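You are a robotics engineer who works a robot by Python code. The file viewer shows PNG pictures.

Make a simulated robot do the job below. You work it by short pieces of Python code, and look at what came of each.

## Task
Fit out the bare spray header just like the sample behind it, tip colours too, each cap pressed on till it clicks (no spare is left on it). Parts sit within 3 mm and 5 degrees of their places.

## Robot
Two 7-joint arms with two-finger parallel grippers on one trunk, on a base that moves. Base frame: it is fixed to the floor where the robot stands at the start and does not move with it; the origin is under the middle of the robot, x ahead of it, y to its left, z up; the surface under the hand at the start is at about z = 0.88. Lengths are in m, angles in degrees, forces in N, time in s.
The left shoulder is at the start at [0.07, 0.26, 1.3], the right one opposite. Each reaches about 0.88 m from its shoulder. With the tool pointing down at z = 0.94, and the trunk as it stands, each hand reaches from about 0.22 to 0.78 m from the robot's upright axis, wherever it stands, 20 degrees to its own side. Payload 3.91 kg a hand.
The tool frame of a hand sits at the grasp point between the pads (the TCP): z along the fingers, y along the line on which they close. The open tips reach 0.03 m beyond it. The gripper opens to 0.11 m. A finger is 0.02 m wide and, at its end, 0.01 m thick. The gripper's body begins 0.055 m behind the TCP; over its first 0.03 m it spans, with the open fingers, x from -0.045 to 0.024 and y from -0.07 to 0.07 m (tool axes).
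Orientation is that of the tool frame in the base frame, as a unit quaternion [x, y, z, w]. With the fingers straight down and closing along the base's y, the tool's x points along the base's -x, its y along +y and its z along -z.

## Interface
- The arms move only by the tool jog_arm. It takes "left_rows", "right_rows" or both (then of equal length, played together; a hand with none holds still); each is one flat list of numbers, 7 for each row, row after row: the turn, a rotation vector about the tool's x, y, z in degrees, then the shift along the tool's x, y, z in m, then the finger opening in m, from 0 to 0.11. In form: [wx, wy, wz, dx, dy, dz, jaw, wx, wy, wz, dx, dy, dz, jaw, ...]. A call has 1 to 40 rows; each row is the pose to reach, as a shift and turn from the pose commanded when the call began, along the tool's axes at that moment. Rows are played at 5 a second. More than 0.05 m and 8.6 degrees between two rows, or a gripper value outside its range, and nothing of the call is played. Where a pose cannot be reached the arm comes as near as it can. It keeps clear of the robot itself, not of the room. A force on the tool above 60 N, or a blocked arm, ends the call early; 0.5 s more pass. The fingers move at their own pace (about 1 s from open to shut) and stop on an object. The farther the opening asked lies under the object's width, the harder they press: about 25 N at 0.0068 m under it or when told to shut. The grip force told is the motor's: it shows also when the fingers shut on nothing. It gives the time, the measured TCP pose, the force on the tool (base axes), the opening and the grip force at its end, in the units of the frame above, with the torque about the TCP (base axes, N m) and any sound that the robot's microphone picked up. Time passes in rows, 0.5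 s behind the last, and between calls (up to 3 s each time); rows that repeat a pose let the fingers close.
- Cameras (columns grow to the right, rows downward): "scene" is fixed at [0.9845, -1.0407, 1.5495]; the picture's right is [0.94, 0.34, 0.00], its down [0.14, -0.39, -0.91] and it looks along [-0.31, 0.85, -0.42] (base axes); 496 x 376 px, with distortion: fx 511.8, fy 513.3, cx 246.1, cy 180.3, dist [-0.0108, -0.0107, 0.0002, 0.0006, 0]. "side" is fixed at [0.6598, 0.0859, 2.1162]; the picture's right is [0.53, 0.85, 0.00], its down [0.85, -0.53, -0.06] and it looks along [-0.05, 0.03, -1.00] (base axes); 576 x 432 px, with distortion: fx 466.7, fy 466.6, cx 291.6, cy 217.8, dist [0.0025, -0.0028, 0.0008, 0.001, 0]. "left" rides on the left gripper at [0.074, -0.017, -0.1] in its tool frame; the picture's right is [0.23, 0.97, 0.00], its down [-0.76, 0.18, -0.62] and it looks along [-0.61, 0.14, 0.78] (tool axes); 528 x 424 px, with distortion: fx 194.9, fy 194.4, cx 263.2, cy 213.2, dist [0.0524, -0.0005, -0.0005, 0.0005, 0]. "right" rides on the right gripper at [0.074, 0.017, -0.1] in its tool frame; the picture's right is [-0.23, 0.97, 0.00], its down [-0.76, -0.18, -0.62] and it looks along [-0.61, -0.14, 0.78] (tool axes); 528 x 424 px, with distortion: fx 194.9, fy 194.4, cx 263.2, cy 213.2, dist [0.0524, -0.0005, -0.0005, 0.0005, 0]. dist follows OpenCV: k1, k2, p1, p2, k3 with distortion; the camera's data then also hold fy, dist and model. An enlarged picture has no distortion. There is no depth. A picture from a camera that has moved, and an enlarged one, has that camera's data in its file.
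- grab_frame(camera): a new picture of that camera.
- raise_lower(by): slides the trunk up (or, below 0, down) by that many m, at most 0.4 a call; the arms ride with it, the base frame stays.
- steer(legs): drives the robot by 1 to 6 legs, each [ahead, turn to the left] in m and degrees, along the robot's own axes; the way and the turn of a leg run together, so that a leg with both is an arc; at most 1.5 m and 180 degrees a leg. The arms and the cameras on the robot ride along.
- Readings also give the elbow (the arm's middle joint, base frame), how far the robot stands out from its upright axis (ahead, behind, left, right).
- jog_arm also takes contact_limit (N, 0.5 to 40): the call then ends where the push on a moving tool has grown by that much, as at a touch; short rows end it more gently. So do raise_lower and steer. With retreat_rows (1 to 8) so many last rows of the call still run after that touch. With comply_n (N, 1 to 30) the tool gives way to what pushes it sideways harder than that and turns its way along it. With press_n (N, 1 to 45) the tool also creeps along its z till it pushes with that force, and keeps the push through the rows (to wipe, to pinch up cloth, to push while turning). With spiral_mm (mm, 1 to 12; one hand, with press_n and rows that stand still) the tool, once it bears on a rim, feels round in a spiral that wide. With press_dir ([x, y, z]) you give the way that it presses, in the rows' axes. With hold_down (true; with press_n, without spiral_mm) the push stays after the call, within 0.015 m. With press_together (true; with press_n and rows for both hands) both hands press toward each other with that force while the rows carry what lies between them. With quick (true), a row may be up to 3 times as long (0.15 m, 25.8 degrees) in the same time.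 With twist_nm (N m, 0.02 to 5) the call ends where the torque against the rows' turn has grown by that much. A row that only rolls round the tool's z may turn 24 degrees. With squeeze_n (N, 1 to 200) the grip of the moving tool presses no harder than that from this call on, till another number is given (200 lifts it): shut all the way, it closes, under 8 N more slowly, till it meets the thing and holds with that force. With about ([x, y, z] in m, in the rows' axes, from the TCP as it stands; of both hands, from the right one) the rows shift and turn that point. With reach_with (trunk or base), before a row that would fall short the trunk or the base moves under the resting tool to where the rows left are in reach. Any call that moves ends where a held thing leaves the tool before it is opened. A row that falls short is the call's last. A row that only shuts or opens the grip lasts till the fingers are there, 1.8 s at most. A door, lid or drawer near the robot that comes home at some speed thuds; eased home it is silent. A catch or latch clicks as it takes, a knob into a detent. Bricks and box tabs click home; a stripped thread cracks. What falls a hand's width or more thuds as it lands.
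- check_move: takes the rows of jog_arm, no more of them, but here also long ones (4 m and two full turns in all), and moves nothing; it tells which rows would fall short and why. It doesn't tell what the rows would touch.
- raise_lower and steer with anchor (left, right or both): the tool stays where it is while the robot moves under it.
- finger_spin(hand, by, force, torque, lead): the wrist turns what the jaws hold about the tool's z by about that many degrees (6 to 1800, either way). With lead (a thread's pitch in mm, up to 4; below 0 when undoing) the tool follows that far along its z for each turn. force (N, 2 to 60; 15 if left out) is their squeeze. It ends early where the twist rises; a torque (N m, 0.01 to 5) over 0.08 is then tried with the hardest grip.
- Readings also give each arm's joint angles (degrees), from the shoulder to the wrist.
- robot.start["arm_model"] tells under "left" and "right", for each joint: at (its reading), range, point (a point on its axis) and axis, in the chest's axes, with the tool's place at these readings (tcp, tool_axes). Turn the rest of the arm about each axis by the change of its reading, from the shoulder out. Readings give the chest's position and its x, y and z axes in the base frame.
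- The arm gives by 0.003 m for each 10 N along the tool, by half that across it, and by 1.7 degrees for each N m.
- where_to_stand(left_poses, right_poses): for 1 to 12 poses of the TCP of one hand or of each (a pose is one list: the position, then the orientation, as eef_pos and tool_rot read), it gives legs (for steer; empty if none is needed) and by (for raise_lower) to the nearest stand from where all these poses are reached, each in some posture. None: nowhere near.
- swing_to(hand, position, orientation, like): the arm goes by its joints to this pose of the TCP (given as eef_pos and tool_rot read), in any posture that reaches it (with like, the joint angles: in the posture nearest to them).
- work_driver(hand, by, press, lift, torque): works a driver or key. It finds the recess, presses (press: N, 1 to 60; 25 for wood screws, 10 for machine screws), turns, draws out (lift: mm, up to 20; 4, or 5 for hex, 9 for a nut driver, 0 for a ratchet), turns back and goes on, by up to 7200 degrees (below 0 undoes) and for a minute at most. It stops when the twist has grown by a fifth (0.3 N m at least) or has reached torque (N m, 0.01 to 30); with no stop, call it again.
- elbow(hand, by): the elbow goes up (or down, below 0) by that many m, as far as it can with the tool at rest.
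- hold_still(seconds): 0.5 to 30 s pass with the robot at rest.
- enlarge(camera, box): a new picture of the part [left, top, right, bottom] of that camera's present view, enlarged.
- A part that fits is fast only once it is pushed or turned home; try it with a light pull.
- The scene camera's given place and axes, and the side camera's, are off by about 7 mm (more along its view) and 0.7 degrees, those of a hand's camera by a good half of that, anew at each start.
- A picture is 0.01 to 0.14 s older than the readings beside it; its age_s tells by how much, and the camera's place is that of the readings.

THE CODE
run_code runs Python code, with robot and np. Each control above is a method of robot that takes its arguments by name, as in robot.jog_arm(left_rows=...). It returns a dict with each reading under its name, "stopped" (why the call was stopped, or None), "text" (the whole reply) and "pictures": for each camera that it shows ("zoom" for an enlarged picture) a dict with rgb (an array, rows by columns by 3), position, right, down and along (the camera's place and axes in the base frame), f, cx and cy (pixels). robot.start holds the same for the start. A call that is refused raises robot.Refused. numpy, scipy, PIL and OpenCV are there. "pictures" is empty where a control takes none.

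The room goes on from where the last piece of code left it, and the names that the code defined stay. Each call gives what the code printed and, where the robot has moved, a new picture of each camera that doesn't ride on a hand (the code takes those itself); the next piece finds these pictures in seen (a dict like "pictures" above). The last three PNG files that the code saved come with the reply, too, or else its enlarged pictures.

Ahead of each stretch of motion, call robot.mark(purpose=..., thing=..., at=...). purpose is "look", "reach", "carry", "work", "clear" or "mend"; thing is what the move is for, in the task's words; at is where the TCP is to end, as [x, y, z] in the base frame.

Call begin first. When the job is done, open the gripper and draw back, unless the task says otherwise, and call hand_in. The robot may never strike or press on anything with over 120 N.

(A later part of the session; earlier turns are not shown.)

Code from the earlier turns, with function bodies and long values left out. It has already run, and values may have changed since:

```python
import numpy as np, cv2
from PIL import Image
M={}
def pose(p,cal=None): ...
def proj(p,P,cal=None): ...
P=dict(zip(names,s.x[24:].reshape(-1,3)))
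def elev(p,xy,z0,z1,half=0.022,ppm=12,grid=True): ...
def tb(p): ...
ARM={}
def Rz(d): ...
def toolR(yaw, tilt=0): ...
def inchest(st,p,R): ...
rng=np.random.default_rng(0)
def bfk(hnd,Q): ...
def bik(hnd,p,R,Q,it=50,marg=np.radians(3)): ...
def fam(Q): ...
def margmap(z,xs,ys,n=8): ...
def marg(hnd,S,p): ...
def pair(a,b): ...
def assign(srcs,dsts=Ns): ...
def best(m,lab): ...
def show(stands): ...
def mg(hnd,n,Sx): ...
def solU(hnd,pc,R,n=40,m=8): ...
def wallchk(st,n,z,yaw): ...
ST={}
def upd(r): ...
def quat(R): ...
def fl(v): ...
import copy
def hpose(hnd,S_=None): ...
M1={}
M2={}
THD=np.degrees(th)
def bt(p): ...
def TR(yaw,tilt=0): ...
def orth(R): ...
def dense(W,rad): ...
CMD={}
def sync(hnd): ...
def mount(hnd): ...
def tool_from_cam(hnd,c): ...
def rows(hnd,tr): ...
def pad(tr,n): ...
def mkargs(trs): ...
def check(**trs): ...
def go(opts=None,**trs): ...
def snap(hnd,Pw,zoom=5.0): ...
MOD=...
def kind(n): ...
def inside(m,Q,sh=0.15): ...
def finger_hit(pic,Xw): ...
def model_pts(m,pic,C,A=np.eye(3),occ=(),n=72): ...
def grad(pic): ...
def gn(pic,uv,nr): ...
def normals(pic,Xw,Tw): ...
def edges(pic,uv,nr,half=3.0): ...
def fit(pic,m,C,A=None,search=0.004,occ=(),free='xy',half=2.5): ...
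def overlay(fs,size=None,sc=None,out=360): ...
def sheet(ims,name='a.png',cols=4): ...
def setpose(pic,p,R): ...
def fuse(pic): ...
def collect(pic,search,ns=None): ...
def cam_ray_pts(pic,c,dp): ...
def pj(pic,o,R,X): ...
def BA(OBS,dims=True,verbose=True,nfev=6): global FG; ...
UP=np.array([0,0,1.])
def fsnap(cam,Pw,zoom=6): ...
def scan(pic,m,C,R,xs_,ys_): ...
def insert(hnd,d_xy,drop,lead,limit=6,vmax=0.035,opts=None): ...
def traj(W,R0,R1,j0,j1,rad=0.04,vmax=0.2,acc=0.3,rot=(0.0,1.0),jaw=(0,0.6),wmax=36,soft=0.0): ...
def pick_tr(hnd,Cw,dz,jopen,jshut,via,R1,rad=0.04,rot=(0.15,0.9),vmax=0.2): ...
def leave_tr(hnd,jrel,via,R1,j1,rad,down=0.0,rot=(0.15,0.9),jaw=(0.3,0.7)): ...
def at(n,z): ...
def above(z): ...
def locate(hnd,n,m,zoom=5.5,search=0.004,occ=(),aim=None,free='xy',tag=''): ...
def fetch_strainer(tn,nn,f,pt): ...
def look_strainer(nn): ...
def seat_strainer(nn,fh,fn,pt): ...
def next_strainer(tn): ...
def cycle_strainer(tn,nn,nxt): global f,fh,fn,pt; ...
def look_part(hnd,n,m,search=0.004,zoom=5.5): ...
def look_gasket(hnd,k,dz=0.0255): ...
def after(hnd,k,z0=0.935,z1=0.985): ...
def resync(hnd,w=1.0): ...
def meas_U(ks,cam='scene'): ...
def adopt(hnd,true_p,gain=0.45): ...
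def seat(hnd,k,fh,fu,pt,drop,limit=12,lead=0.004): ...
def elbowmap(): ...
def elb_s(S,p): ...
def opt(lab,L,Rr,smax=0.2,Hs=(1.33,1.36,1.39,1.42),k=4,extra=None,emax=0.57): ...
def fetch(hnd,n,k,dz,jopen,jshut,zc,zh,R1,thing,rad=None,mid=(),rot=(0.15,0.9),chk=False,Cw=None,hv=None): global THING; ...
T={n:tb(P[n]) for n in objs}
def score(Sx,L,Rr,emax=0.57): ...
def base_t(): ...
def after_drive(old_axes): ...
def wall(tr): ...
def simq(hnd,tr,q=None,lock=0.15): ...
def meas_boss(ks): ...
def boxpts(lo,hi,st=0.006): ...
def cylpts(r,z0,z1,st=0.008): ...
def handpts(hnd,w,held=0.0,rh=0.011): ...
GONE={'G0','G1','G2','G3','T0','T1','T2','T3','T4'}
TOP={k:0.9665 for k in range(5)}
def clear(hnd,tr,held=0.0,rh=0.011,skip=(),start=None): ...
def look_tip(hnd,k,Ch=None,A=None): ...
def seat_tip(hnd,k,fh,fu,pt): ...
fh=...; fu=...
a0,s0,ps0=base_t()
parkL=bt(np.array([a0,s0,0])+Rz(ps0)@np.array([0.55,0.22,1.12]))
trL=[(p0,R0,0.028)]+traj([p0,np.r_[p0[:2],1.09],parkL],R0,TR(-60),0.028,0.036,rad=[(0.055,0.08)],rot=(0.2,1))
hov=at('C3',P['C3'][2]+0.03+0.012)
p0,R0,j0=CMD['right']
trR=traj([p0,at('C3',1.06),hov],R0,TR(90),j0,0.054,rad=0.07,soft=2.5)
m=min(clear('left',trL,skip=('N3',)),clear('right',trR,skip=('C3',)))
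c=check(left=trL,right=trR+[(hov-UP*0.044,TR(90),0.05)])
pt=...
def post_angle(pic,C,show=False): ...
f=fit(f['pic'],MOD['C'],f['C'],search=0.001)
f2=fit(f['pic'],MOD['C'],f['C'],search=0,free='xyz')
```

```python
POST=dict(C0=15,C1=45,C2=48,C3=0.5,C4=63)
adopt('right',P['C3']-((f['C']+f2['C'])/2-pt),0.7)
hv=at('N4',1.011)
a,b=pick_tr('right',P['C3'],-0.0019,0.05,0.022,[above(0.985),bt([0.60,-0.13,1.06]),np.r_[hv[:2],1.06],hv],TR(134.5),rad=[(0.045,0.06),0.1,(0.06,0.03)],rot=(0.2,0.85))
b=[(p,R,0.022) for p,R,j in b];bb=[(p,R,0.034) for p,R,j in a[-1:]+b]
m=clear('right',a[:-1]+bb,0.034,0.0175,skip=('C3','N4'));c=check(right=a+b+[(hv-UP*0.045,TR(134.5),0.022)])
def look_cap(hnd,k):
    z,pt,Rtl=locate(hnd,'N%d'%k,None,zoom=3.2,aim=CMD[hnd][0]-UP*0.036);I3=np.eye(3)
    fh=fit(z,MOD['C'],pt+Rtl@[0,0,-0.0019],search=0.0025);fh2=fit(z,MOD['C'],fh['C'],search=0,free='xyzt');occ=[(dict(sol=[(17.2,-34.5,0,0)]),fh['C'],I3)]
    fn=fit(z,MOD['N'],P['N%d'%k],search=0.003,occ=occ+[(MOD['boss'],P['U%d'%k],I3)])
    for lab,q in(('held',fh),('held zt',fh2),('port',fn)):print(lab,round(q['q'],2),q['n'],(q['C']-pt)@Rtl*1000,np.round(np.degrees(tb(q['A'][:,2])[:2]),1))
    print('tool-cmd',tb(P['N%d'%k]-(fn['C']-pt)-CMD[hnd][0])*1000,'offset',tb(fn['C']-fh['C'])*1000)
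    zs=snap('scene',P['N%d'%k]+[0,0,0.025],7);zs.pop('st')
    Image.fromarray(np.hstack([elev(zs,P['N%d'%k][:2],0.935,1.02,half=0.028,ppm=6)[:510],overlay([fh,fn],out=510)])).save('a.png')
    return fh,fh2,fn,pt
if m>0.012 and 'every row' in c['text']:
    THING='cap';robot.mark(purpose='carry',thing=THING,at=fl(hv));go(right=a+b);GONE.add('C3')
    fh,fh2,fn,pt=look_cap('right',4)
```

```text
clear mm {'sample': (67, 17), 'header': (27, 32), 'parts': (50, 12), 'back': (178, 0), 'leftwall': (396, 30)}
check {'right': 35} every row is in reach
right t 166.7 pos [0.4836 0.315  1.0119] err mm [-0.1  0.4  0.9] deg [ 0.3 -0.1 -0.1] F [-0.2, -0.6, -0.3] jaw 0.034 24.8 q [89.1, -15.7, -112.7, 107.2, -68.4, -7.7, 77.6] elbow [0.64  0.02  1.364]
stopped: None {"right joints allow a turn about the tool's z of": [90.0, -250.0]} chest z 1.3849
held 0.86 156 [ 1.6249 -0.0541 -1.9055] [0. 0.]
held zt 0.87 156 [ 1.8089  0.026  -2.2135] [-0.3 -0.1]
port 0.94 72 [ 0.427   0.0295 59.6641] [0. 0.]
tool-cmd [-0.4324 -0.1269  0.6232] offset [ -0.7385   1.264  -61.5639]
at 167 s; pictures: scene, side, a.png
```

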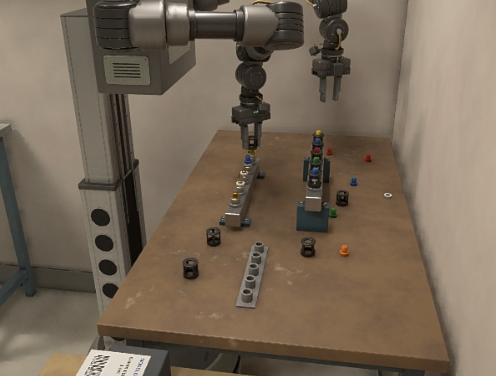

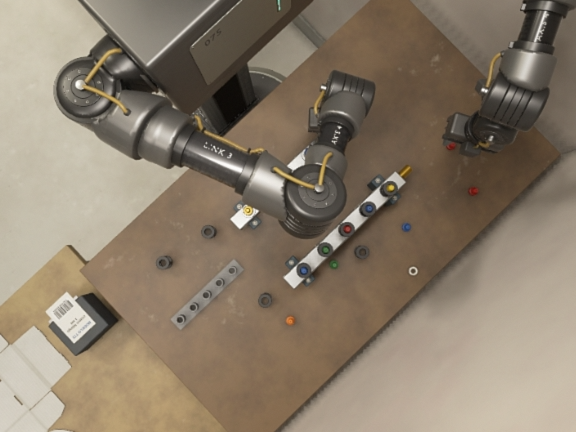

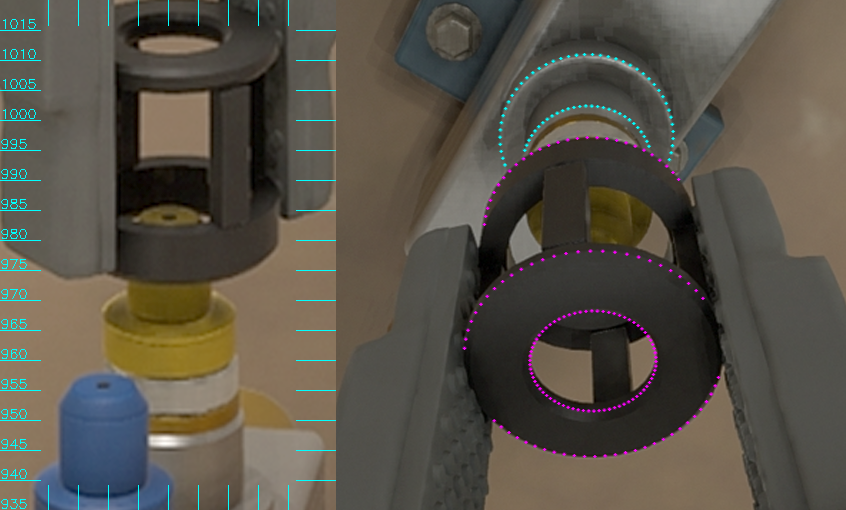

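```python
e=P['N4']-(fn['C']-pt)-CMD['right'][0];d=fn['C']-fh['C']+bt([-0.0001,0,0])+0.4*e*[1,1,0];CMD['right'][0]=CMD['right'][0]+0.6*e
r=insert('right',d,0.0406,0.008,limit=10)
def aftercap(hnd,k):
    zs=snap('scene',P['N%d'%k]+[0,0,0.005],7);z=fuse(snap(hnd,CMD[hnd][0]-UP*0.022,3.2))
    e=elev(zs,P['N%d'%k][:2],0.92,0.995,half=0.028,ppm=6);im=cv2.resize((255*(z['rgb']/255.)**0.65).astype(np.uint8),(int(528*e.shape[0]/425),e.shape[0]),interpolation=cv2.INTER_AREA)
    pt,Rtl=tool_from_cam(hnd,z);q=fit(z,MOD['C'],pt+Rtl@[0.001,0,-0.002],search=0.003,free='xyz');print('cap in hand',round(q['q'],2),(q['C']-pt)@Rtl*1000,'top z',q['C'][2])
    return np.hstack([e,im])
print([l for l in r['text'].split('\n') if 'sound' in l or 'click' in l or 'torque' in l])
Image.fromarray(aftercap('right',4)).save('a.png')
```

```text
right t 169.0 pos [0.4839 0.3144 0.9718] err mm [ 1.6 -1.1  1. ] deg [ 0.5 -0.  -0.1] F [-1.7, 1.2, 2.4] jaw 0.034 25.2 q [84.2, -16.2, -116.7, 102.8, -66.2, -11.2, 73.9] elbow [0.638 0.02  1.334]
stopped: None {"right joints allow a turn about the tool's z of": [100.0, -250.0]} chest z 1.3849
['left_ft_torque: [0.0, 0.01, 0.01]', 'right_ft_torque: [0.1, 0.03, 0.01]']
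cap in hand 0.76 [ 1.7653 -0.0711 -2.1657] top z 0.9746689333252833
at 169 s; pictures: scene, side, a.png
```

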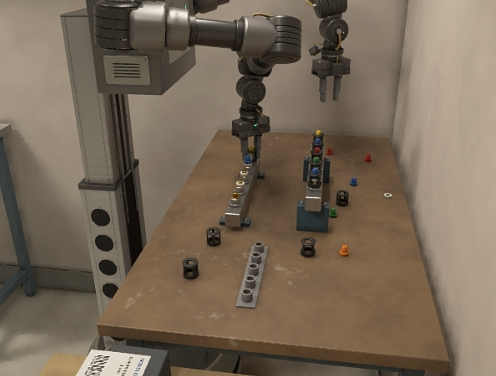

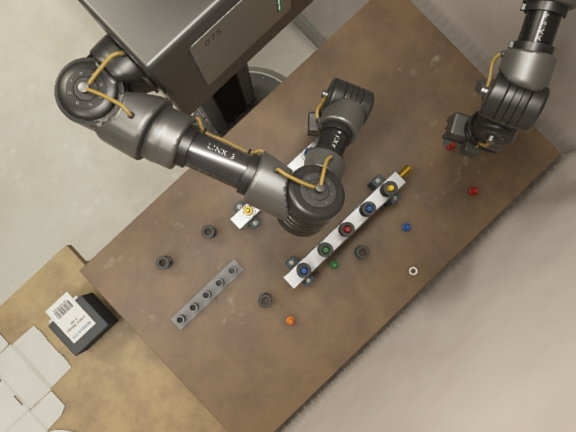

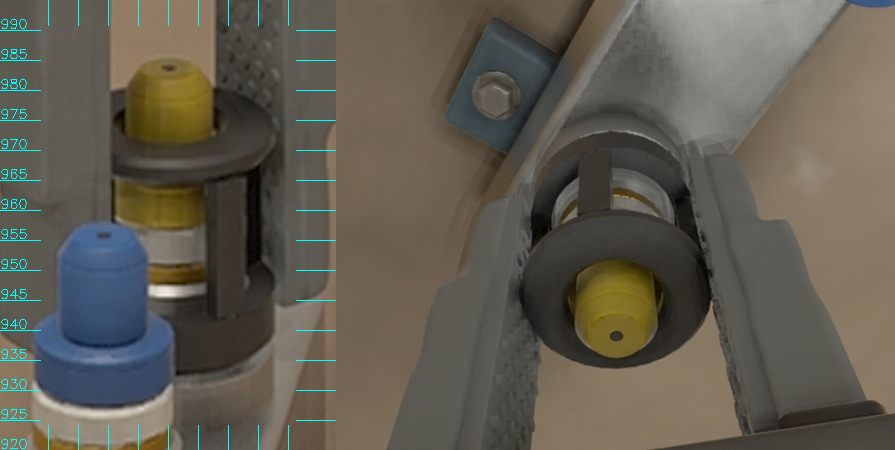

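```python
def sounds(r):return [l for l in r['text'].split('\n') if any(w in l.lower() for w in('sound','click','heard','micro'))]
p0,R0,j=CMD['right']
tr=[(p0-UP*k,R0,j) for k in(0.002,0.0045,0.007,0.008)]
robot.mark(purpose='work',thing='cap (press on till it clicks)',at=fl(tr[-1][0]))
r=go(opts=dict(contact_limit=32),right=tr);print(sounds(r))
Image.fromarray(aftercap('right',4)).save('a.png')
```

```text
right t 170.0 pos [0.4818 0.3152 0.9707] err mm [-0.5 -0.3  7.9] deg [ 0.3  0.  -0.2] F [0.7, -1.1, 20.0] jaw 0.034 25.3 q [84.4, -16.7, -117.6, 102.1, -65.2, -10.6, 73.5] elbow [0.636 0.026 1.337]
stopped: None {"right joints allow a turn about the tool's z of": [100.0, -250.0], 'heard': 'snap'} chest z 1.3854
['heard: snap']
cap in hand 0.78 [ 1.7583 -0.0412 -2.1584] top z 0.9731586257701471
at 170 s; pictures: scene, side, a.png
```

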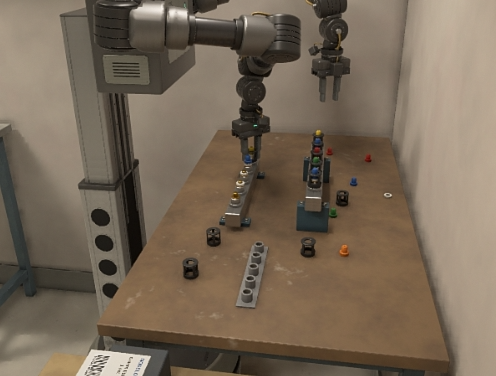

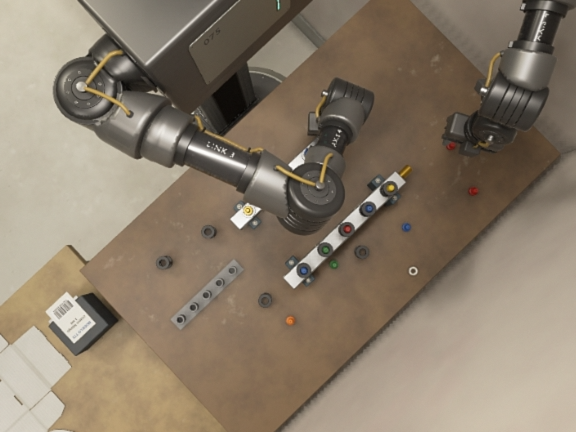

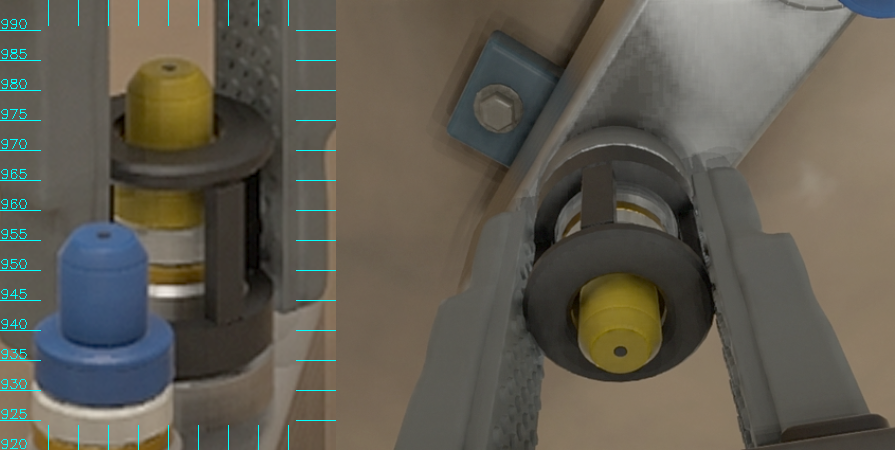

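```python
def pull(hnd,by=0.0017):
    p0,R0,j=CMD[hnd];Fz=ST[hnd+'_wrist_force'][2];u=Fz*0.00034+by
    tr=[(p0+UP*u*k,R0,j) for k in(0.45,0.85,1.0)]
    robot.mark(purpose='work',thing='cap (light pull to check it)',at=fl(tr[-1][0]))
    r=go(**{hnd:tr});print(sounds(r));return r
r=pull('right')
Image.fromarray(aftercap('right',4)).save('a.png')
```

```text
right t 170.8 pos [0.4818 0.3152 0.9707] err mm [-0.5 -0.3 -0.6] deg [ 0.3  0.  -0.1] F [-3.1, 0.3, -3.1] jaw 0.034 25.0 q [84.5, -16.6, -117.5, 102.3, -65.3, -10.7, 73.7] elbow [0.636 0.026 1.337]
stopped: None {"right joints allow a turn about the tool's z of": [100.0, -250.0]} chest z 1.3859
[]
cap in hand 0.83 [ 1.7754 -0.0334 -2.1882] top z 0.9732092518477935
at 171 s; pictures: scene, side, a.png
```

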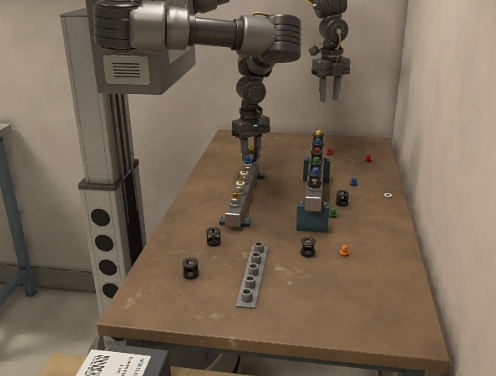

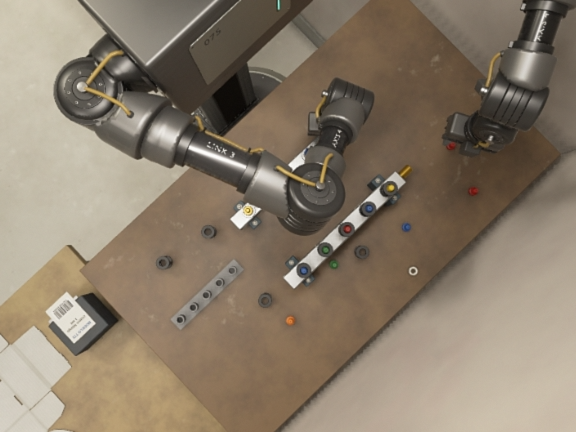

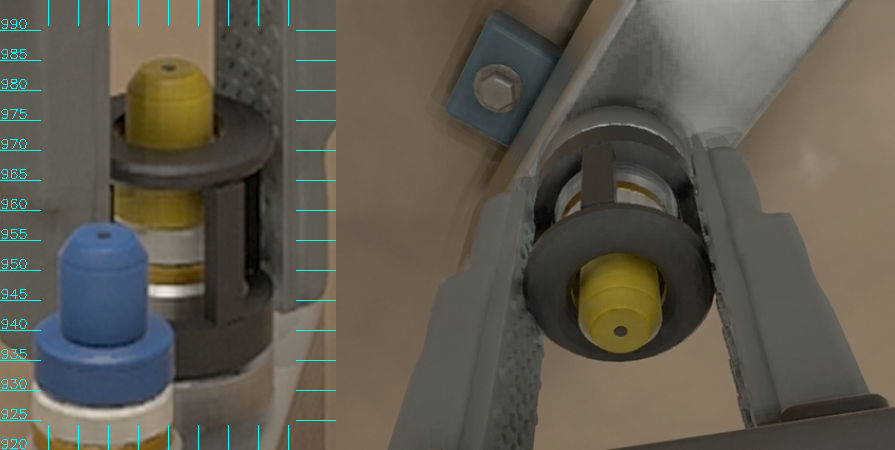

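```python
CMD['right'][0]=CMD['right'][0]+bt([0,0,0.0003])
hov=at('C4',P['C4'][2]+0.03+0.012)
tr=leave_tr('right',0.048,[above(1.10),bt([0.70,0.11,1.125]),bt([0.825,0.072,1.11]),at('C4',1.0),hov],TR(180),0.052,[(0.06,0.06),0.06,(0.04,0.05),0.02],rot=(0.15,0.7))
down=[(hov-UP*k,TR(180),0.05) for k in(0.02,0.044)]
m=clear('right',tr+down,skip=('N4','C4'));c=check(right=tr+down)
if m>0.008 and 'every row' in c['text']:
    robot.mark(purpose='reach',thing='cap',at=fl(hov));r=go(right=tr)
    f,f2,pt=look_part('right','C4',MOD['C'],search=0.005,zoom=3.6);print(post_angle(f['pic'],f['C']))
    zs=snap('scene',bt([0.79,0.07,1.0]),3.2)
    Image.fromarray(np.hstack([overlay(f,out=375),zs['rgb']])).save('a.png')
```

```text
clear mm {'sample': (9, 27), 'header': (10, 0), 'parts': (25, 27), 'back': (81, 18), 'leftwall': (395, 0)}
check {'right': 28} every row is in reach
right t 176.8 pos [0.7827 0.2338 0.9579] err mm [-0.2 -0.1  0.2] deg [ 0.4 -0.1 -0.2] F [-0.6, -0.3, 0.0] jaw 0.0518 0.0 q [86.6, -1.8, -127.5, 59.5, -54.8, 14.9, -22.3] elbow [ 0.662 -0.075  1.342]
stopped: None {"right joints allow a turn about the tool's z of": [220.0, -160.0]} chest z 1.3854
0.84 178 [ 1.3929  0.7076 42.2546] tool-cmd [-1.4787  0.5164  0.2545]
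0.83 178 [ 1.4708  0.7148 42.1015] tool-cmd [-1.5562  0.5246  0.1013]
(62, 2.5)
at 177 s; pictures: scene, side, a.png
```

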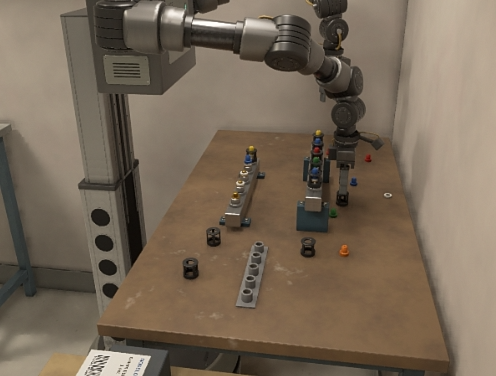

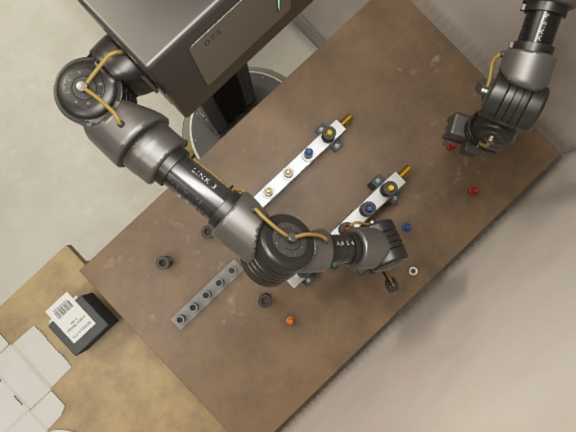

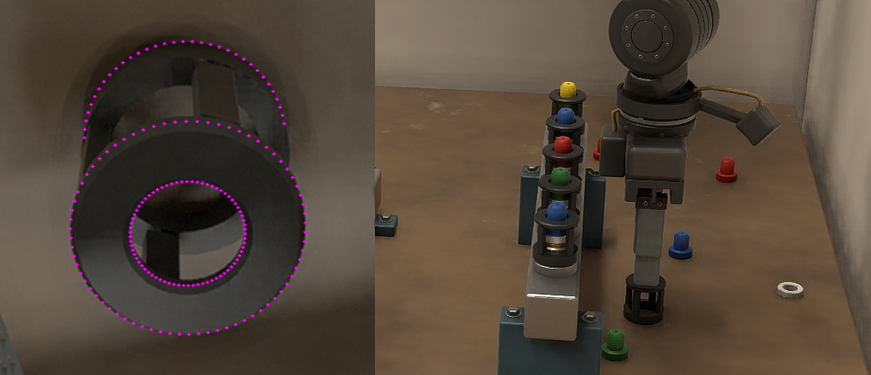

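```python
adopt('right',P['C4']-((f['C']+f2['C'])/2-pt),0.8)
hv=at('N3',1.011)
a,b=pick_tr('right',P['C4'],-0.0019,0.05,0.022,[above(1.125),bt([0.66,0.11,1.115]),np.r_[hv[:2],1.08],hv],TR(162.5),rad=[(0.065,0.05),0.06,(0.05,0.045)],rot=(0.45,0.85))
bb=[(p,R,0.034) for p,R,j in a[-1:]+b]
m=clear('right',a[:-1]+bb,0.034,0.0175,skip=('C4','N3'));c=check(right=a+b+[(hv-UP*0.045,TR(162.5),0.022)])
if m>0.008 and 'every row' in c['text']:
    THING='cap';robot.mark(purpose='carry',thing=THING,at=fl(hv));go(right=a+b);GONE.add('C4')
    fh,fh2,fn,pt=look_cap('right',3)
```

```text
clear mm {'sample': (9, 6), 'header': (22, 29), 'parts': (24, 6), 'back': (87, 6), 'leftwall': (466, 27)}
check {'right': 32} every row is in reach
right t 183.9 pos [0.5003 0.2468 1.011 ] err mm [2.5 0.6 0. ] deg [ 0.3 -0.1 -0.4] F [-0.1, -0.5, -0.7] jaw 0.0344 25.1 q [90.3, -6.7, -115.5, 118.6, -66.8, -11.9, 50.8] elbow [ 0.657 -0.036  1.371]
stopped: None {"right joints allow a turn about the tool's z of": [120.0, -220.0]} chest z 1.3823
held 0.87 159 [-1.174  -0.0224 -1.8999] [0. 0.]
held zt 0.86 159 [-1.0521  0.0654 -2.048 ] [-0.1 -0.4]
port 0.97 75 [-1.7885  0.8684 58.9586] [0. 0.]
tool-cmd [ 1.8338 -0.1359 -0.1179] offset [ -0.7188  -0.2318 -60.8633]
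at 184 s; pictures: scene, side, a.png
```

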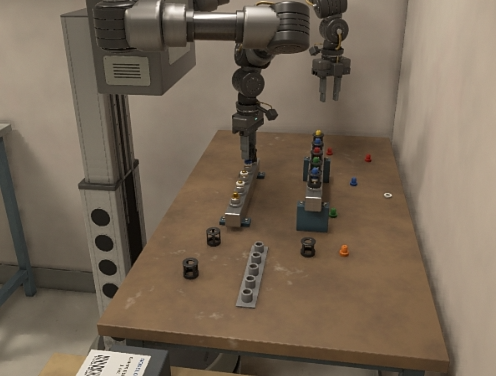

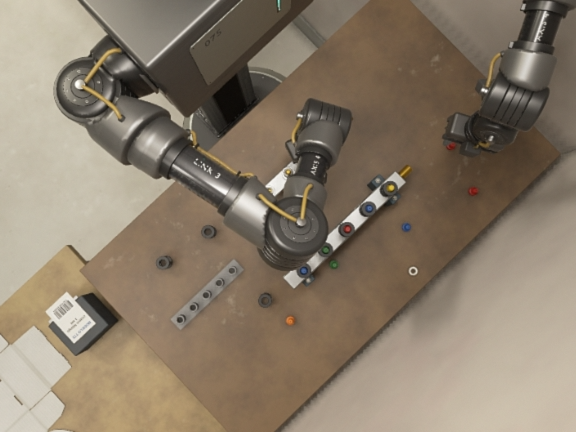

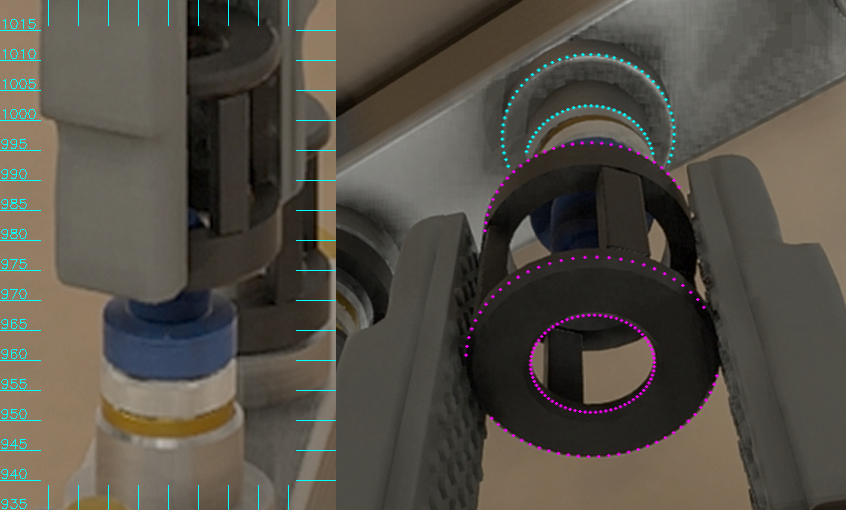

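```python
def set_cap(hnd,k,fh,fn,pt,extra=(0,0,0),keep=0.3):
    e=P['N%d'%k]-(fn['C']-pt)-CMD[hnd][0];d=fn['C']-fh['C']+bt(extra)+keep*np.clip(e,-0.001,0.001)*[1,1,0];CMD[hnd][0]=CMD[hnd][0]+(1-keep)*e
    r=insert(hnd,d,fh['C'][2]-fn['C'][2]-0.021-keep*e[2],0.008,limit=10)
    if r['stopped'] or r[hnd+'_wrist_force'][2]>7:
        if r['stopped']:resync(hnd)
        Image.fromarray(aftercap(hnd,k)).save('a.png');return False
    p0,R0,j=CMD[hnd]
    tr=[(p0-UP*u,R0,j) for u in(0.002,0.0045,0.007,0.008)]
    robot.mark(purpose='work',thing='cap (press on till it clicks)',at=fl(tr[-1][0]))
    r=go(opts=dict(contact_limit=32),**{hnd:tr});ok='snap' in str(r.get('heard',''))
    if ok and not r['stopped']:r=pull(hnd,0.002);ok=r[hnd+'_wrist_force'][2]<-1.8
    Image.fromarray(aftercap(hnd,k)).save('a.png');return ok
print(set_cap('right',3,fh,fn,pt,(-0.0002,0,0)))
```

```text
right t 186.0 pos [0.4994 0.246  0.972 ] err mm [0.9 0.  1. ] deg [ 0.3 -0.  -0.4] F [0.4, -1.1, 5.3] jaw 0.0344 25.4 q [86.1, -7.2, -119.5, 114.5, -64.4, -15.5, 47.3] elbow [ 0.655 -0.036  1.34 ]
stopped: None {"right joints allow a turn about the tool's z of": [130.0, -220.0]} chest z 1.3818
right t 187.0 pos [0.4983 0.2454 0.9711] err mm [-0.2 -0.6  8.1] deg [ 0.2 -0.1 -0.2] F [2.5, -1.3, 21.7] jaw 0.0345 25.0 q [85.9, -7.3, -119.6, 114.0, -64.5, -15.4, 46.9] elbow [ 0.657 -0.034  1.34 ]
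stopped: None {"right joints allow a turn about the tool's z of": [130.0, -220.0], 'heard': 'snap'} chest z 1.3814
right t 187.8 pos [0.4983 0.2454 0.9711] err mm [-0.2 -0.6 -1.3] deg [ 0.2 -0.1 -0.3] F [-0.9, 1.7, -6.5] jaw 0.0345 24.9 q [85.9, -7.3, -119.5, 114.5, -64.6, -15.5, 47.3] elbow [ 0.657 -0.034  1.34 ]
stopped: None {"right joints allow a turn about the tool's z of": [120.0, -220.0]} chest z 1.3807
[]
cap in hand 0.72 [-1.1457 -0.0405 -1.9187] top z 0.9731046169897074
True
at 188 s; pictures: scene, side, a.png
```

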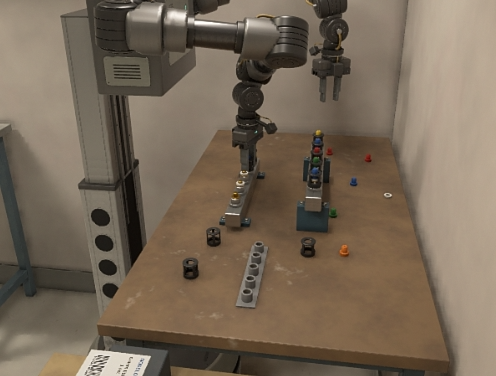

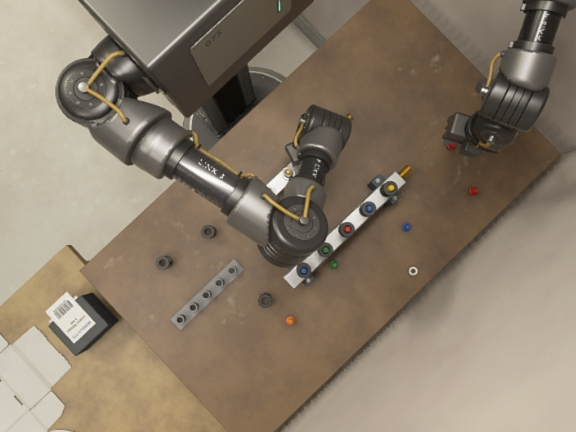

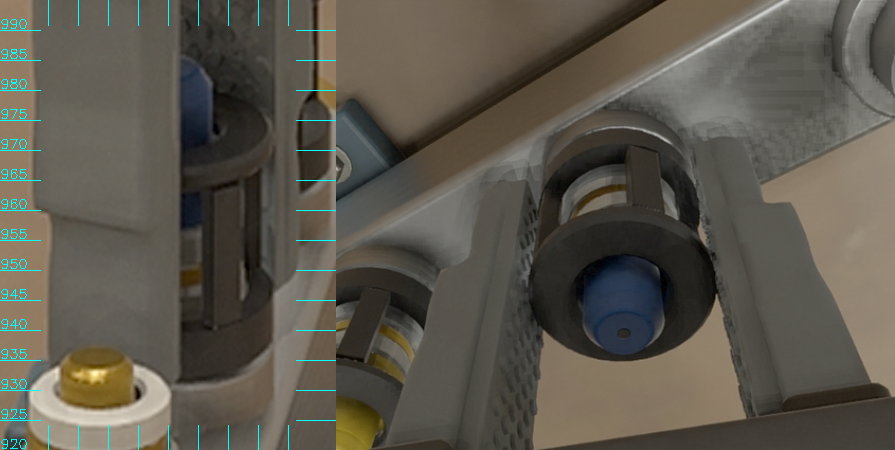

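```python
def margin_at(hnd,st,p_t,Rt_,n=40):
    pc,Rc=inchest(st,p_t,Rt_);L=ARM[hnd]['lim'].copy()
    L[0]=np.radians([70,140]);L[1]=np.radians([-20,60]);L[2]=np.radians([-147,-90]);L[3]=np.radians([40,130]);L[4]=np.radians([-84,-30]);L[5]=np.radians([-10,60]);L[6]=np.radians([-150,170])
    Q=rng.uniform(L[:,0],L[:,1],(n,7));best=(-1,None)
    for m in(0,3,6,9,12,15):
        Q,e,pts=bik(hnd,np.tile(pc,(n,1)),Rc,Q,35 if m==0 else 12,np.radians(m));ok=(e<5e-4)&(fam(Q)=='U')&(Q[:,2]<0)
        if ok.any():best=(m,np.round(np.degrees(Q[ok][0])).astype(int).tolist())
    return best
a0,s0,ps0=base_t();stC=(a0,s0,ps0,1.382)
def tcp_for(C,R,hz):return np.asarray(C)+UP*hz-R@[0,0,0.03]   # finger ends hz over the part's top
for st,hnd,sg in((stC,'right',1),((a0,s0,-24,1.382),'left',-1),((a0,s0,-27,1.382),'left',-1)):
    R=toolR(180,15);print(hnd,st[2],'Gn',margin_at(hnd,st,tcp_for(T['Gn'],R,-0.012),R),margin_at(hnd,st,tcp_for(T['Gn'],R,0.17),R))
    for yaw in(180,135,90,45):
        R=toolR(sg*yaw,15);print('   N1',yaw,margin_at(hnd,st,tcp_for([0.537,0.0015,0.984],R,-0.012),R),margin_at(hnd,st,tcp_for([0.537,0.0015,0.984],R,0.05),R))
for ps in(-24,-27):
  for yaw,tl in((0,0),(0,4),(0,7),(-30,5)):
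    R=toolR(yaw,tl);print('G4',ps,yaw,tl,margin_at('left',(a0,s0,ps,1.382),tcp_for(T['G4'],R,-0.004),R))
```

```text
right 0.3150708559881643 Gn (15, [77, -4, -129, 33, -68, 34, -47]) (15, [104, 5, -132, 66, -65, 42, -29])
   N1 180 (15, [91, 18, -121, 123, -60, -1, 11]) (15, [107, 14, -130, 129, -47, 6, 17])
   N1 135 (15, [95, 23, -132, 128, -42, -10, 50]) (9, [97, 28, -117, 135, -56, -4, 56])
   N1 90 (6, [78, 34, -108, 136, -63, -27, 95]) (0, [84, 33, -100, 144, -71, -18, 106])
   N1 45 (0, [83, 21, -120, 142, -68, -44, 160]) (-1, None)
left -24 Gn (12, [77, -8, -135, 30, -58, 42, -16]) (15, [102, 2, -129, 62, -61, 43, -3])
   N1 180 (15, [95, -2, -125, 106, -45, 7, 40]) (15, [101, 0, -119, 112, -49, 11, 44])
   N1 135 (15, [76, 10, -100, 114, -69, -15, 79]) (15, [93, 8, -108, 121, -58, -6, 89])
   N1 90 (15, [81, 5, -109, 121, -67, -29, 135]) (15, [110, -6, -130, 128, -37, -20, 146])
   N1 45 (9, [94, -13, -125, 122, -61, -28, -160]) (12, [100, -10, -115, 128, -68, -22, -156])
left -27 Gn (15, [80, 0, -132, 44, -55, 36, -10]) (15, [100, 8, -120, 65, -69, 36, -6])
   N1 180 (15, [83, 7, -107, 107, -66, 0, 36]) (15, [95, 6, -110, 114, -60, 8, 44])
   N1 135 (15, [86, 10, -115, 118, -53, -14, 84]) (15, [88, 12, -103, 123, -65, -9, 90])
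   N1 90 (15, [92, 2, -124, 124, -50, -29, 141]) (12, [94, 5, -110, 130, -64, -22, 148])
   N1 45 (12, [94, -11, -125, 124, -63, -30, -157]) (12, [104, -11, -120, 130, -62, -22, -151])
G4 -24 0 0 (6, [74, 3, -141, 17, -51, 40, 151])
G4 -24 0 4 (15, [73, 6, -111, 17, -63, 13, 132])
G4 -24 0 7 (15, [79, 13, -127, 41, -51, 14, 154])
G4 -24 -30 5 (15, [74, 13, -110, 30, -59, 10, 108])
G4 -27 0 0 (15, [78, 13, -132, 33, -52, 28, 152])
G4 -27 0 4 (15, [71, 17, -94, 30, -67, -4, 130])
G4 -27 0 7 (15, [78, 20, -118, 47, -55, 6, 151])
G4 -27 -30 5 (15, [80, 19, -128, 47, -47, 16, 126])
at 188 s; pictures: none, as the robot has not moved
```

```python
CMD['right'][0]=CMD['right'][0]+bt([0,-0.0002,0.0002])
Rg=TR(180,15);hov=tcp_for(P['Gn'],Rg,0.014);g=tcp_for(P['Gn'],Rg,-0.0125)
tr=leave_tr('right',0.048,[above(1.10),bt([0.70,0.04,1.125]),np.r_[hov[:2],1.115]+bt([0.012,0,0]),np.r_[hov[:2],1.0],hov],Rg,0.032,[(0.06,0.06),0.05,(0.04,0.05),0.02],rot=(0.15,0.7))
down=[((hov+g)/2,Rg,0.03),(g,Rg,0.03)]
m=clear('right',tr+down,skip=('N3','Gn'));c=check(right=tr+down)
if m>0.008 and 'every row' in c['text']:
    robot.mark(purpose='reach',thing='green tip',at=fl(hov));r=go(right=tr)
    f,f2,pt=look_part('right','Gn',MOD['tip'],search=0.005,zoom=4.6)
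    zs=snap('scene',bt([0.79,0.0,0.98]),3.2)
    Image.fromarray(np.hstack([overlay(f,out=375),zs['rgb']])).save('a.png')
```

```text
clear mm {'sample': (13, 22), 'header': (10, 0), 'parts': (133, 27), 'back': (66, 17), 'leftwall': (466, 0)}
check {'right': 28} every row is in reach
right t 194.2 pos [0.7819 0.157  0.9453] err mm [ 0.  -0.4 -1. ] deg [ 0.5 -0.1 -0.2] F [0.2, 0.1, 0.1] jaw 0.0323 0.0 q [83.1, 0.7, -129.5, 46.5, -64.3, 32.5, -39.0] elbow [ 0.661 -0.093  1.316]
stopped: None {"right joints allow a turn about the tool's z of": [230.0, -150.0]} chest z 1.3824
0.87 148 [ 4.5633  0.6641 43.4967] tool-cmd [-1.0634  0.3608  0.2448]
0.86 148 [ 4.5971  0.6695 43.44  ] tool-cmd [-1.1106  0.3665  0.1987]
at 194 s; pictures: scene, side, a.png
```

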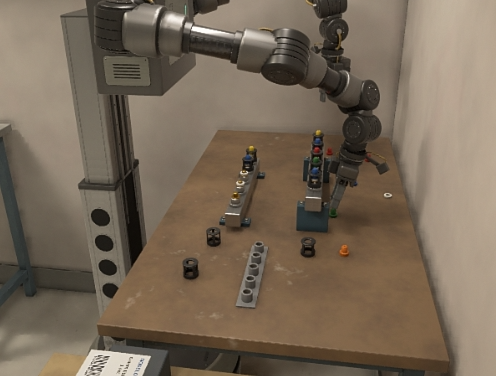

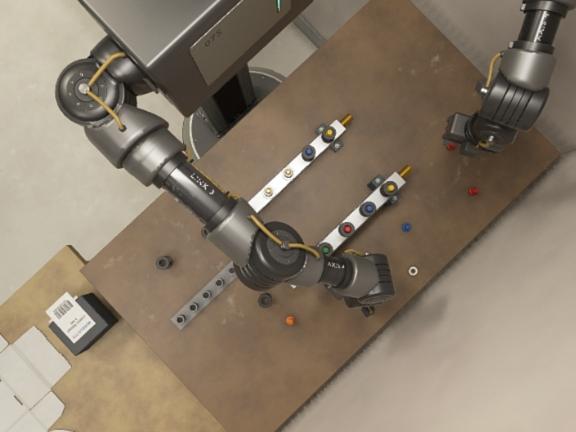

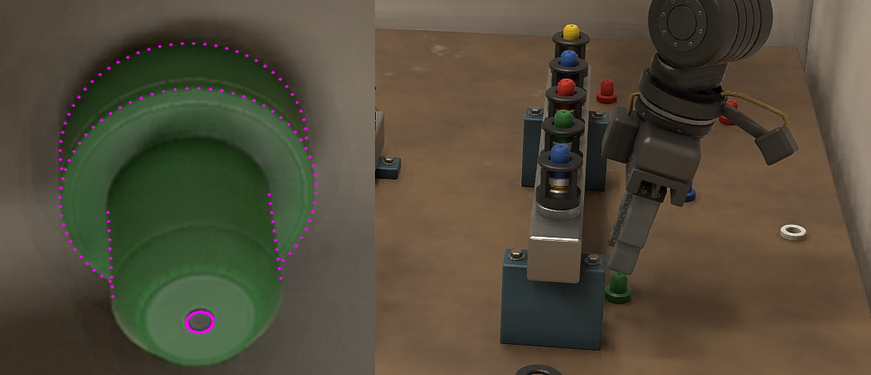

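```python
adopt('right',P['Gn']-((f['C']+f2['C'])/2-pt),0.55)
hv=tcp_for(at('U1',0.9950),Rg,-0.0125)
a,b=pick_tr('right',g,0.0,0.03,0.008,[above(1.13),bt([0.68,0.0,1.125]),np.r_[hv[:2],1.08],hv],Rg,rad=[(0.06,0.04),0.05,(0.05,0.05)])
m=clear('right',a+b,0.041,skip=('Gn','N1'));c=check(right=a+b+[(hv-UP*0.012,Rg,0.008)])
ChG=Rg.T@(P['Gn']-g)
if m>0.008 and 'every row' in c['text']:
    THING='green tip';robot.mark(purpose='carry',thing=THING,at=fl(hv));go(right=a+b);GONE.add('Gn')
    fh,fn,fu,pt=look_tip('right',1,Ch=ChG);print(ChG)
```

```text
clear mm {'sample': (13, 0), 'header': (37, 27), 'parts': (133, 4), 'back': (73, 4), 'leftwall': (605, 24)}
check {'right': 29} every row is in reach
right t 201.1 pos [0.5357 0.1092 1.0109] err mm [ 1.7 -2.1 -0.6] deg [ 0.4 -0.2 -0.2] F [-0.7, -0.7, 0.2] jaw 0.0133 15.9 q [89.4, 19.9, -116.7, 124.2, -64.2, -0.7, 11.3] elbow [ 0.651 -0.213  1.366]
stopped: None {"right joints allow a turn about the tool's z of": [160.0, -180.0]} chest z 1.3816
held 0.96 73 [-3.9519  0.0704 18.1149] [0. 0.]
held zt 0.95 73 [-3.5515  0.1783 17.4993] [ 0.6 -0.3]
port 0.77 74 [ 6.7466 -0.1407 59.7184] [0. 0.]
tool-cmd [ 0.5083 -0.8787 -0.1603] offset [  0.1763   0.8155 -28.7539]
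scene: offset 0.62 [  0.1865   0.7391 -28.7539]
[-0.0032 -0.      0.0179]
at 201 s; pictures: scene, side, a.png
```

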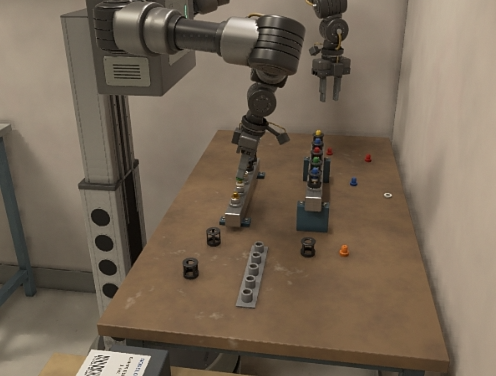

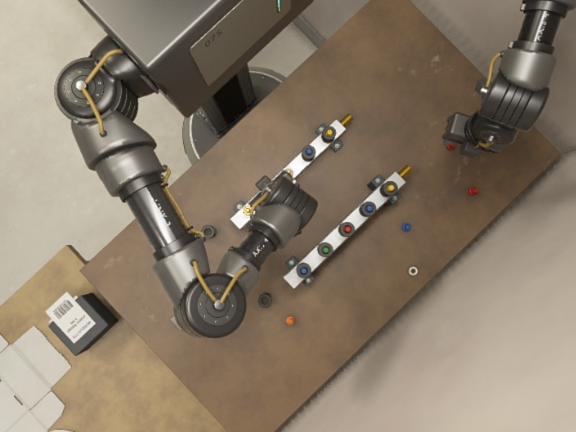

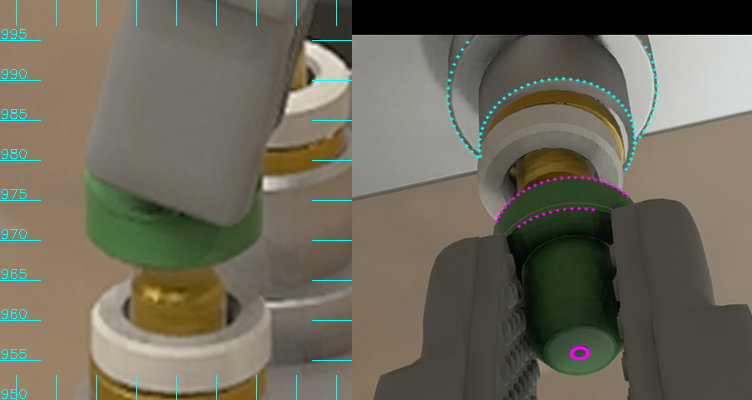

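```python
fh['C']=fh['C']-bt([0.0001,0,0])
r=seat_tip('right',1,fh,fu,pt)
```

```text
right t 202.2 pos [0.5351 0.111  0.9997] err mm [ 0.4 -0.4  0.3] deg [ 0.3 -0.2 -0.2] F [2.0, -0.3, 7.1] jaw 0.0133 16.4 q [88.0, 19.6, -117.2, 122.7, -63.9, -1.7, 10.1] elbow [ 0.652 -0.212  1.354]
stopped: None {"right joints allow a turn about the tool's z of": [160.0, -180.0]} chest z 1.3818
at 202 s; pictures: scene, side, a.png
```

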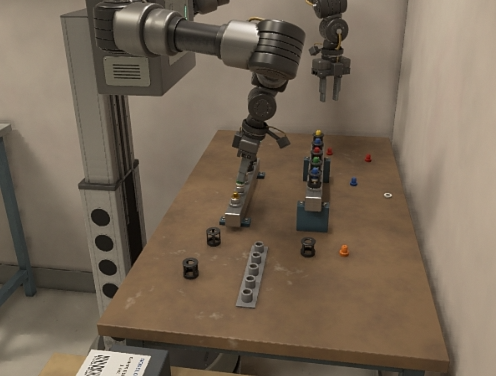

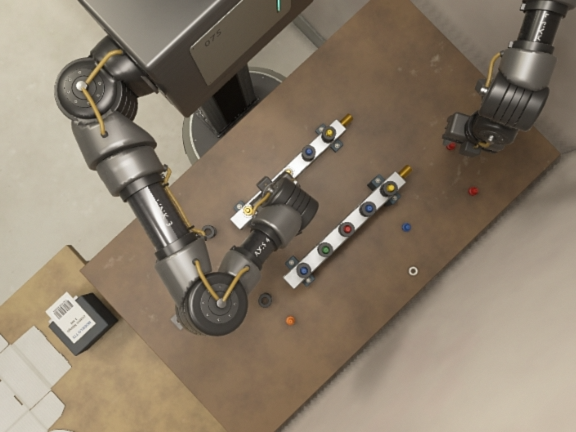

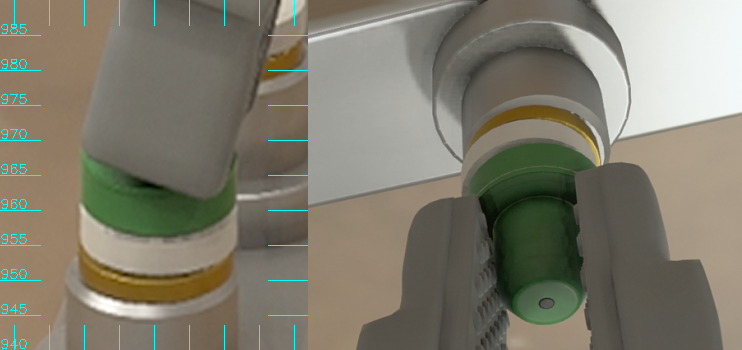

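```python
TOP[1]=0.984
hov=at('C2',P['C2'][2]+0.03+0.012)
tr=leave_tr('right',0.028,[above(1.055),bt([0.64,-0.17,1.05]),at('C2',1.02),hov],TR(110),0.052,[(0.025,0.04),0.06,(0.04,0.04)],down=-0.0016,rot=(0.12,0.85))
m=clear('right',tr+[(hov-UP*0.044,TR(110),0.05)],skip=('N1','C2'))
hv=at('N1',1.011)
CM=copy.deepcopy(CMD['right']);CMD['right']=list(tr[-1])
a,b=pick_tr('right',P['C2'],-0.0019,0.05,0.022,[above(1.0),bt([0.60,-0.13,1.06]),np.r_[hv[:2],1.06],hv],TR(107),rad=[(0.055,0.05),0.07,(0.05,0.03)]);CMD['right']=CM
c=check(right=tr+(a+b)[::3]+[(hv,TR(107),0.02),(hv-UP*0.045,TR(107),0.02)])
if m>0.012 and 'every row' in c['text']:
    robot.mark(purpose='reach',thing='cap',at=fl(hov));r=go(right=tr)
    f,f2,pt=look_part('right','C2',MOD['C'],search=0.005,zoom=3.6);print(post_angle(f['pic'],f['C']))
    sheet([overlay(f,out=300)])
```

```text
clear mm {'sample': (33, 22), 'header': (28, 1), 'parts': (32, 22), 'back': (203, 18), 'leftwall': (605, 0)}
check {'right': 34} every row is in reach
right t 207.3 pos [ 0.7551 -0.0453  0.9562] err mm [-1.  -0.6 -1.4] deg [ 0.2  0.  -0.2] F [0.4, 0.2, -0.4] jaw 0.0509 0.0 q [86.5, 40.7, -119.4, 91.3, -58.2, -3.3, 30.7] elbow [ 0.59  -0.337  1.348]
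stopped: None {"right joints allow a turn about the tool's z of": [150.0, -210.0]} chest z 1.3813
0.9 178 [ 1.5888 -0.1417 41.2969] tool-cmd [-0.6641  1.3401 -0.6993]
0.9 178 [ 2.0029 -0.0869 40.3743] tool-cmd [-0.7534  1.7505 -1.6209]
(48, 3.6)
at 207 s; pictures: scene, side, a.png
```

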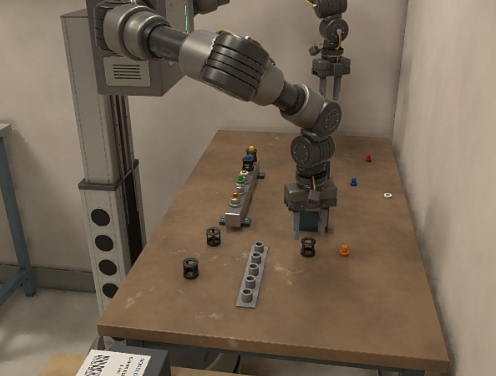

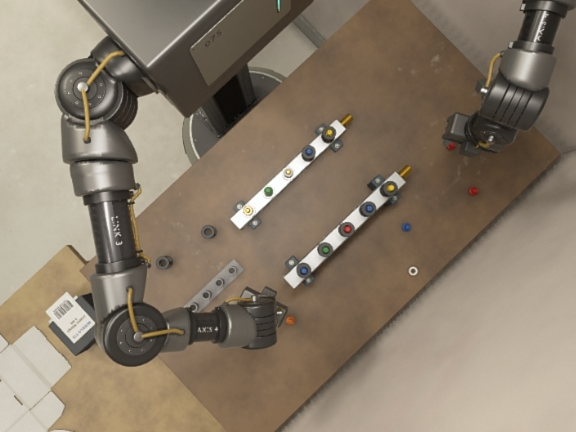

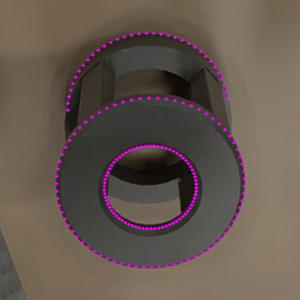

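```python
adopt('right',P['C2']-((f['C']+f2['C'])/2-pt),0.65)
a,b=pick_tr('right',P['C2'],-0.0019,0.05,0.022,[above(1.0),bt([0.60,-0.15,1.06]),np.r_[hv[:2],1.06],hv],TR(107),rad=[(0.055,0.05),0.07,(0.05,0.03)])
bb=[(p,R,0.034) for p,R,j in a[-1:]+b]
m=clear('right',a[:-1]+bb,0.034,0.0175,skip=('C2','N1'));c=check(right=a+b+[(hv-UP*0.045,TR(107),0.022)])
if m>0.012 and 'every row' in c['text']:
    THING='cap';robot.mark(purpose='carry',thing=THING,at=fl(hv));go(right=a+b);GONE.add('C2')
    fh,fh2,fn,pt=look_cap('right',1)
```

```text
clear mm {'sample': (33, 2), 'header': (36, 27), 'parts': (32, 6), 'back': (203, 6), 'leftwall': (606, 24)}
check {'right': 29} every row is in reach
right t 214.0 pos [0.5269 0.1092 1.0103] err mm [ 0.9 -0.1 -0.7] deg [ 0.1 -0.1 -0.2] F [-0.3, 0.0, 0.0] jaw 0.033 24.7 q [90.6, 14.4, -119.8, 135.4, -67.7, -20.4, 100.3] elbow [ 0.658 -0.179  1.369]
stopped: None {"right joints allow a turn about the tool's z of": [70.0, -270.0]} chest z 1.3791
held 0.89 152 [-0.1752  0.1492 -1.8998] [0. 0.]
held zt 0.89 152 [-0.5942  0.086  -1.314 ] [-0.1  0.1]
port 0.79 77 [-0.2046  1.0927 59.1515] [0. 0.]
tool-cmd [1.0804 0.0031 0.0118] offset [ -0.8861  -0.1241 -61.0521]
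at 214 s; pictures: scene, side, a.png
```

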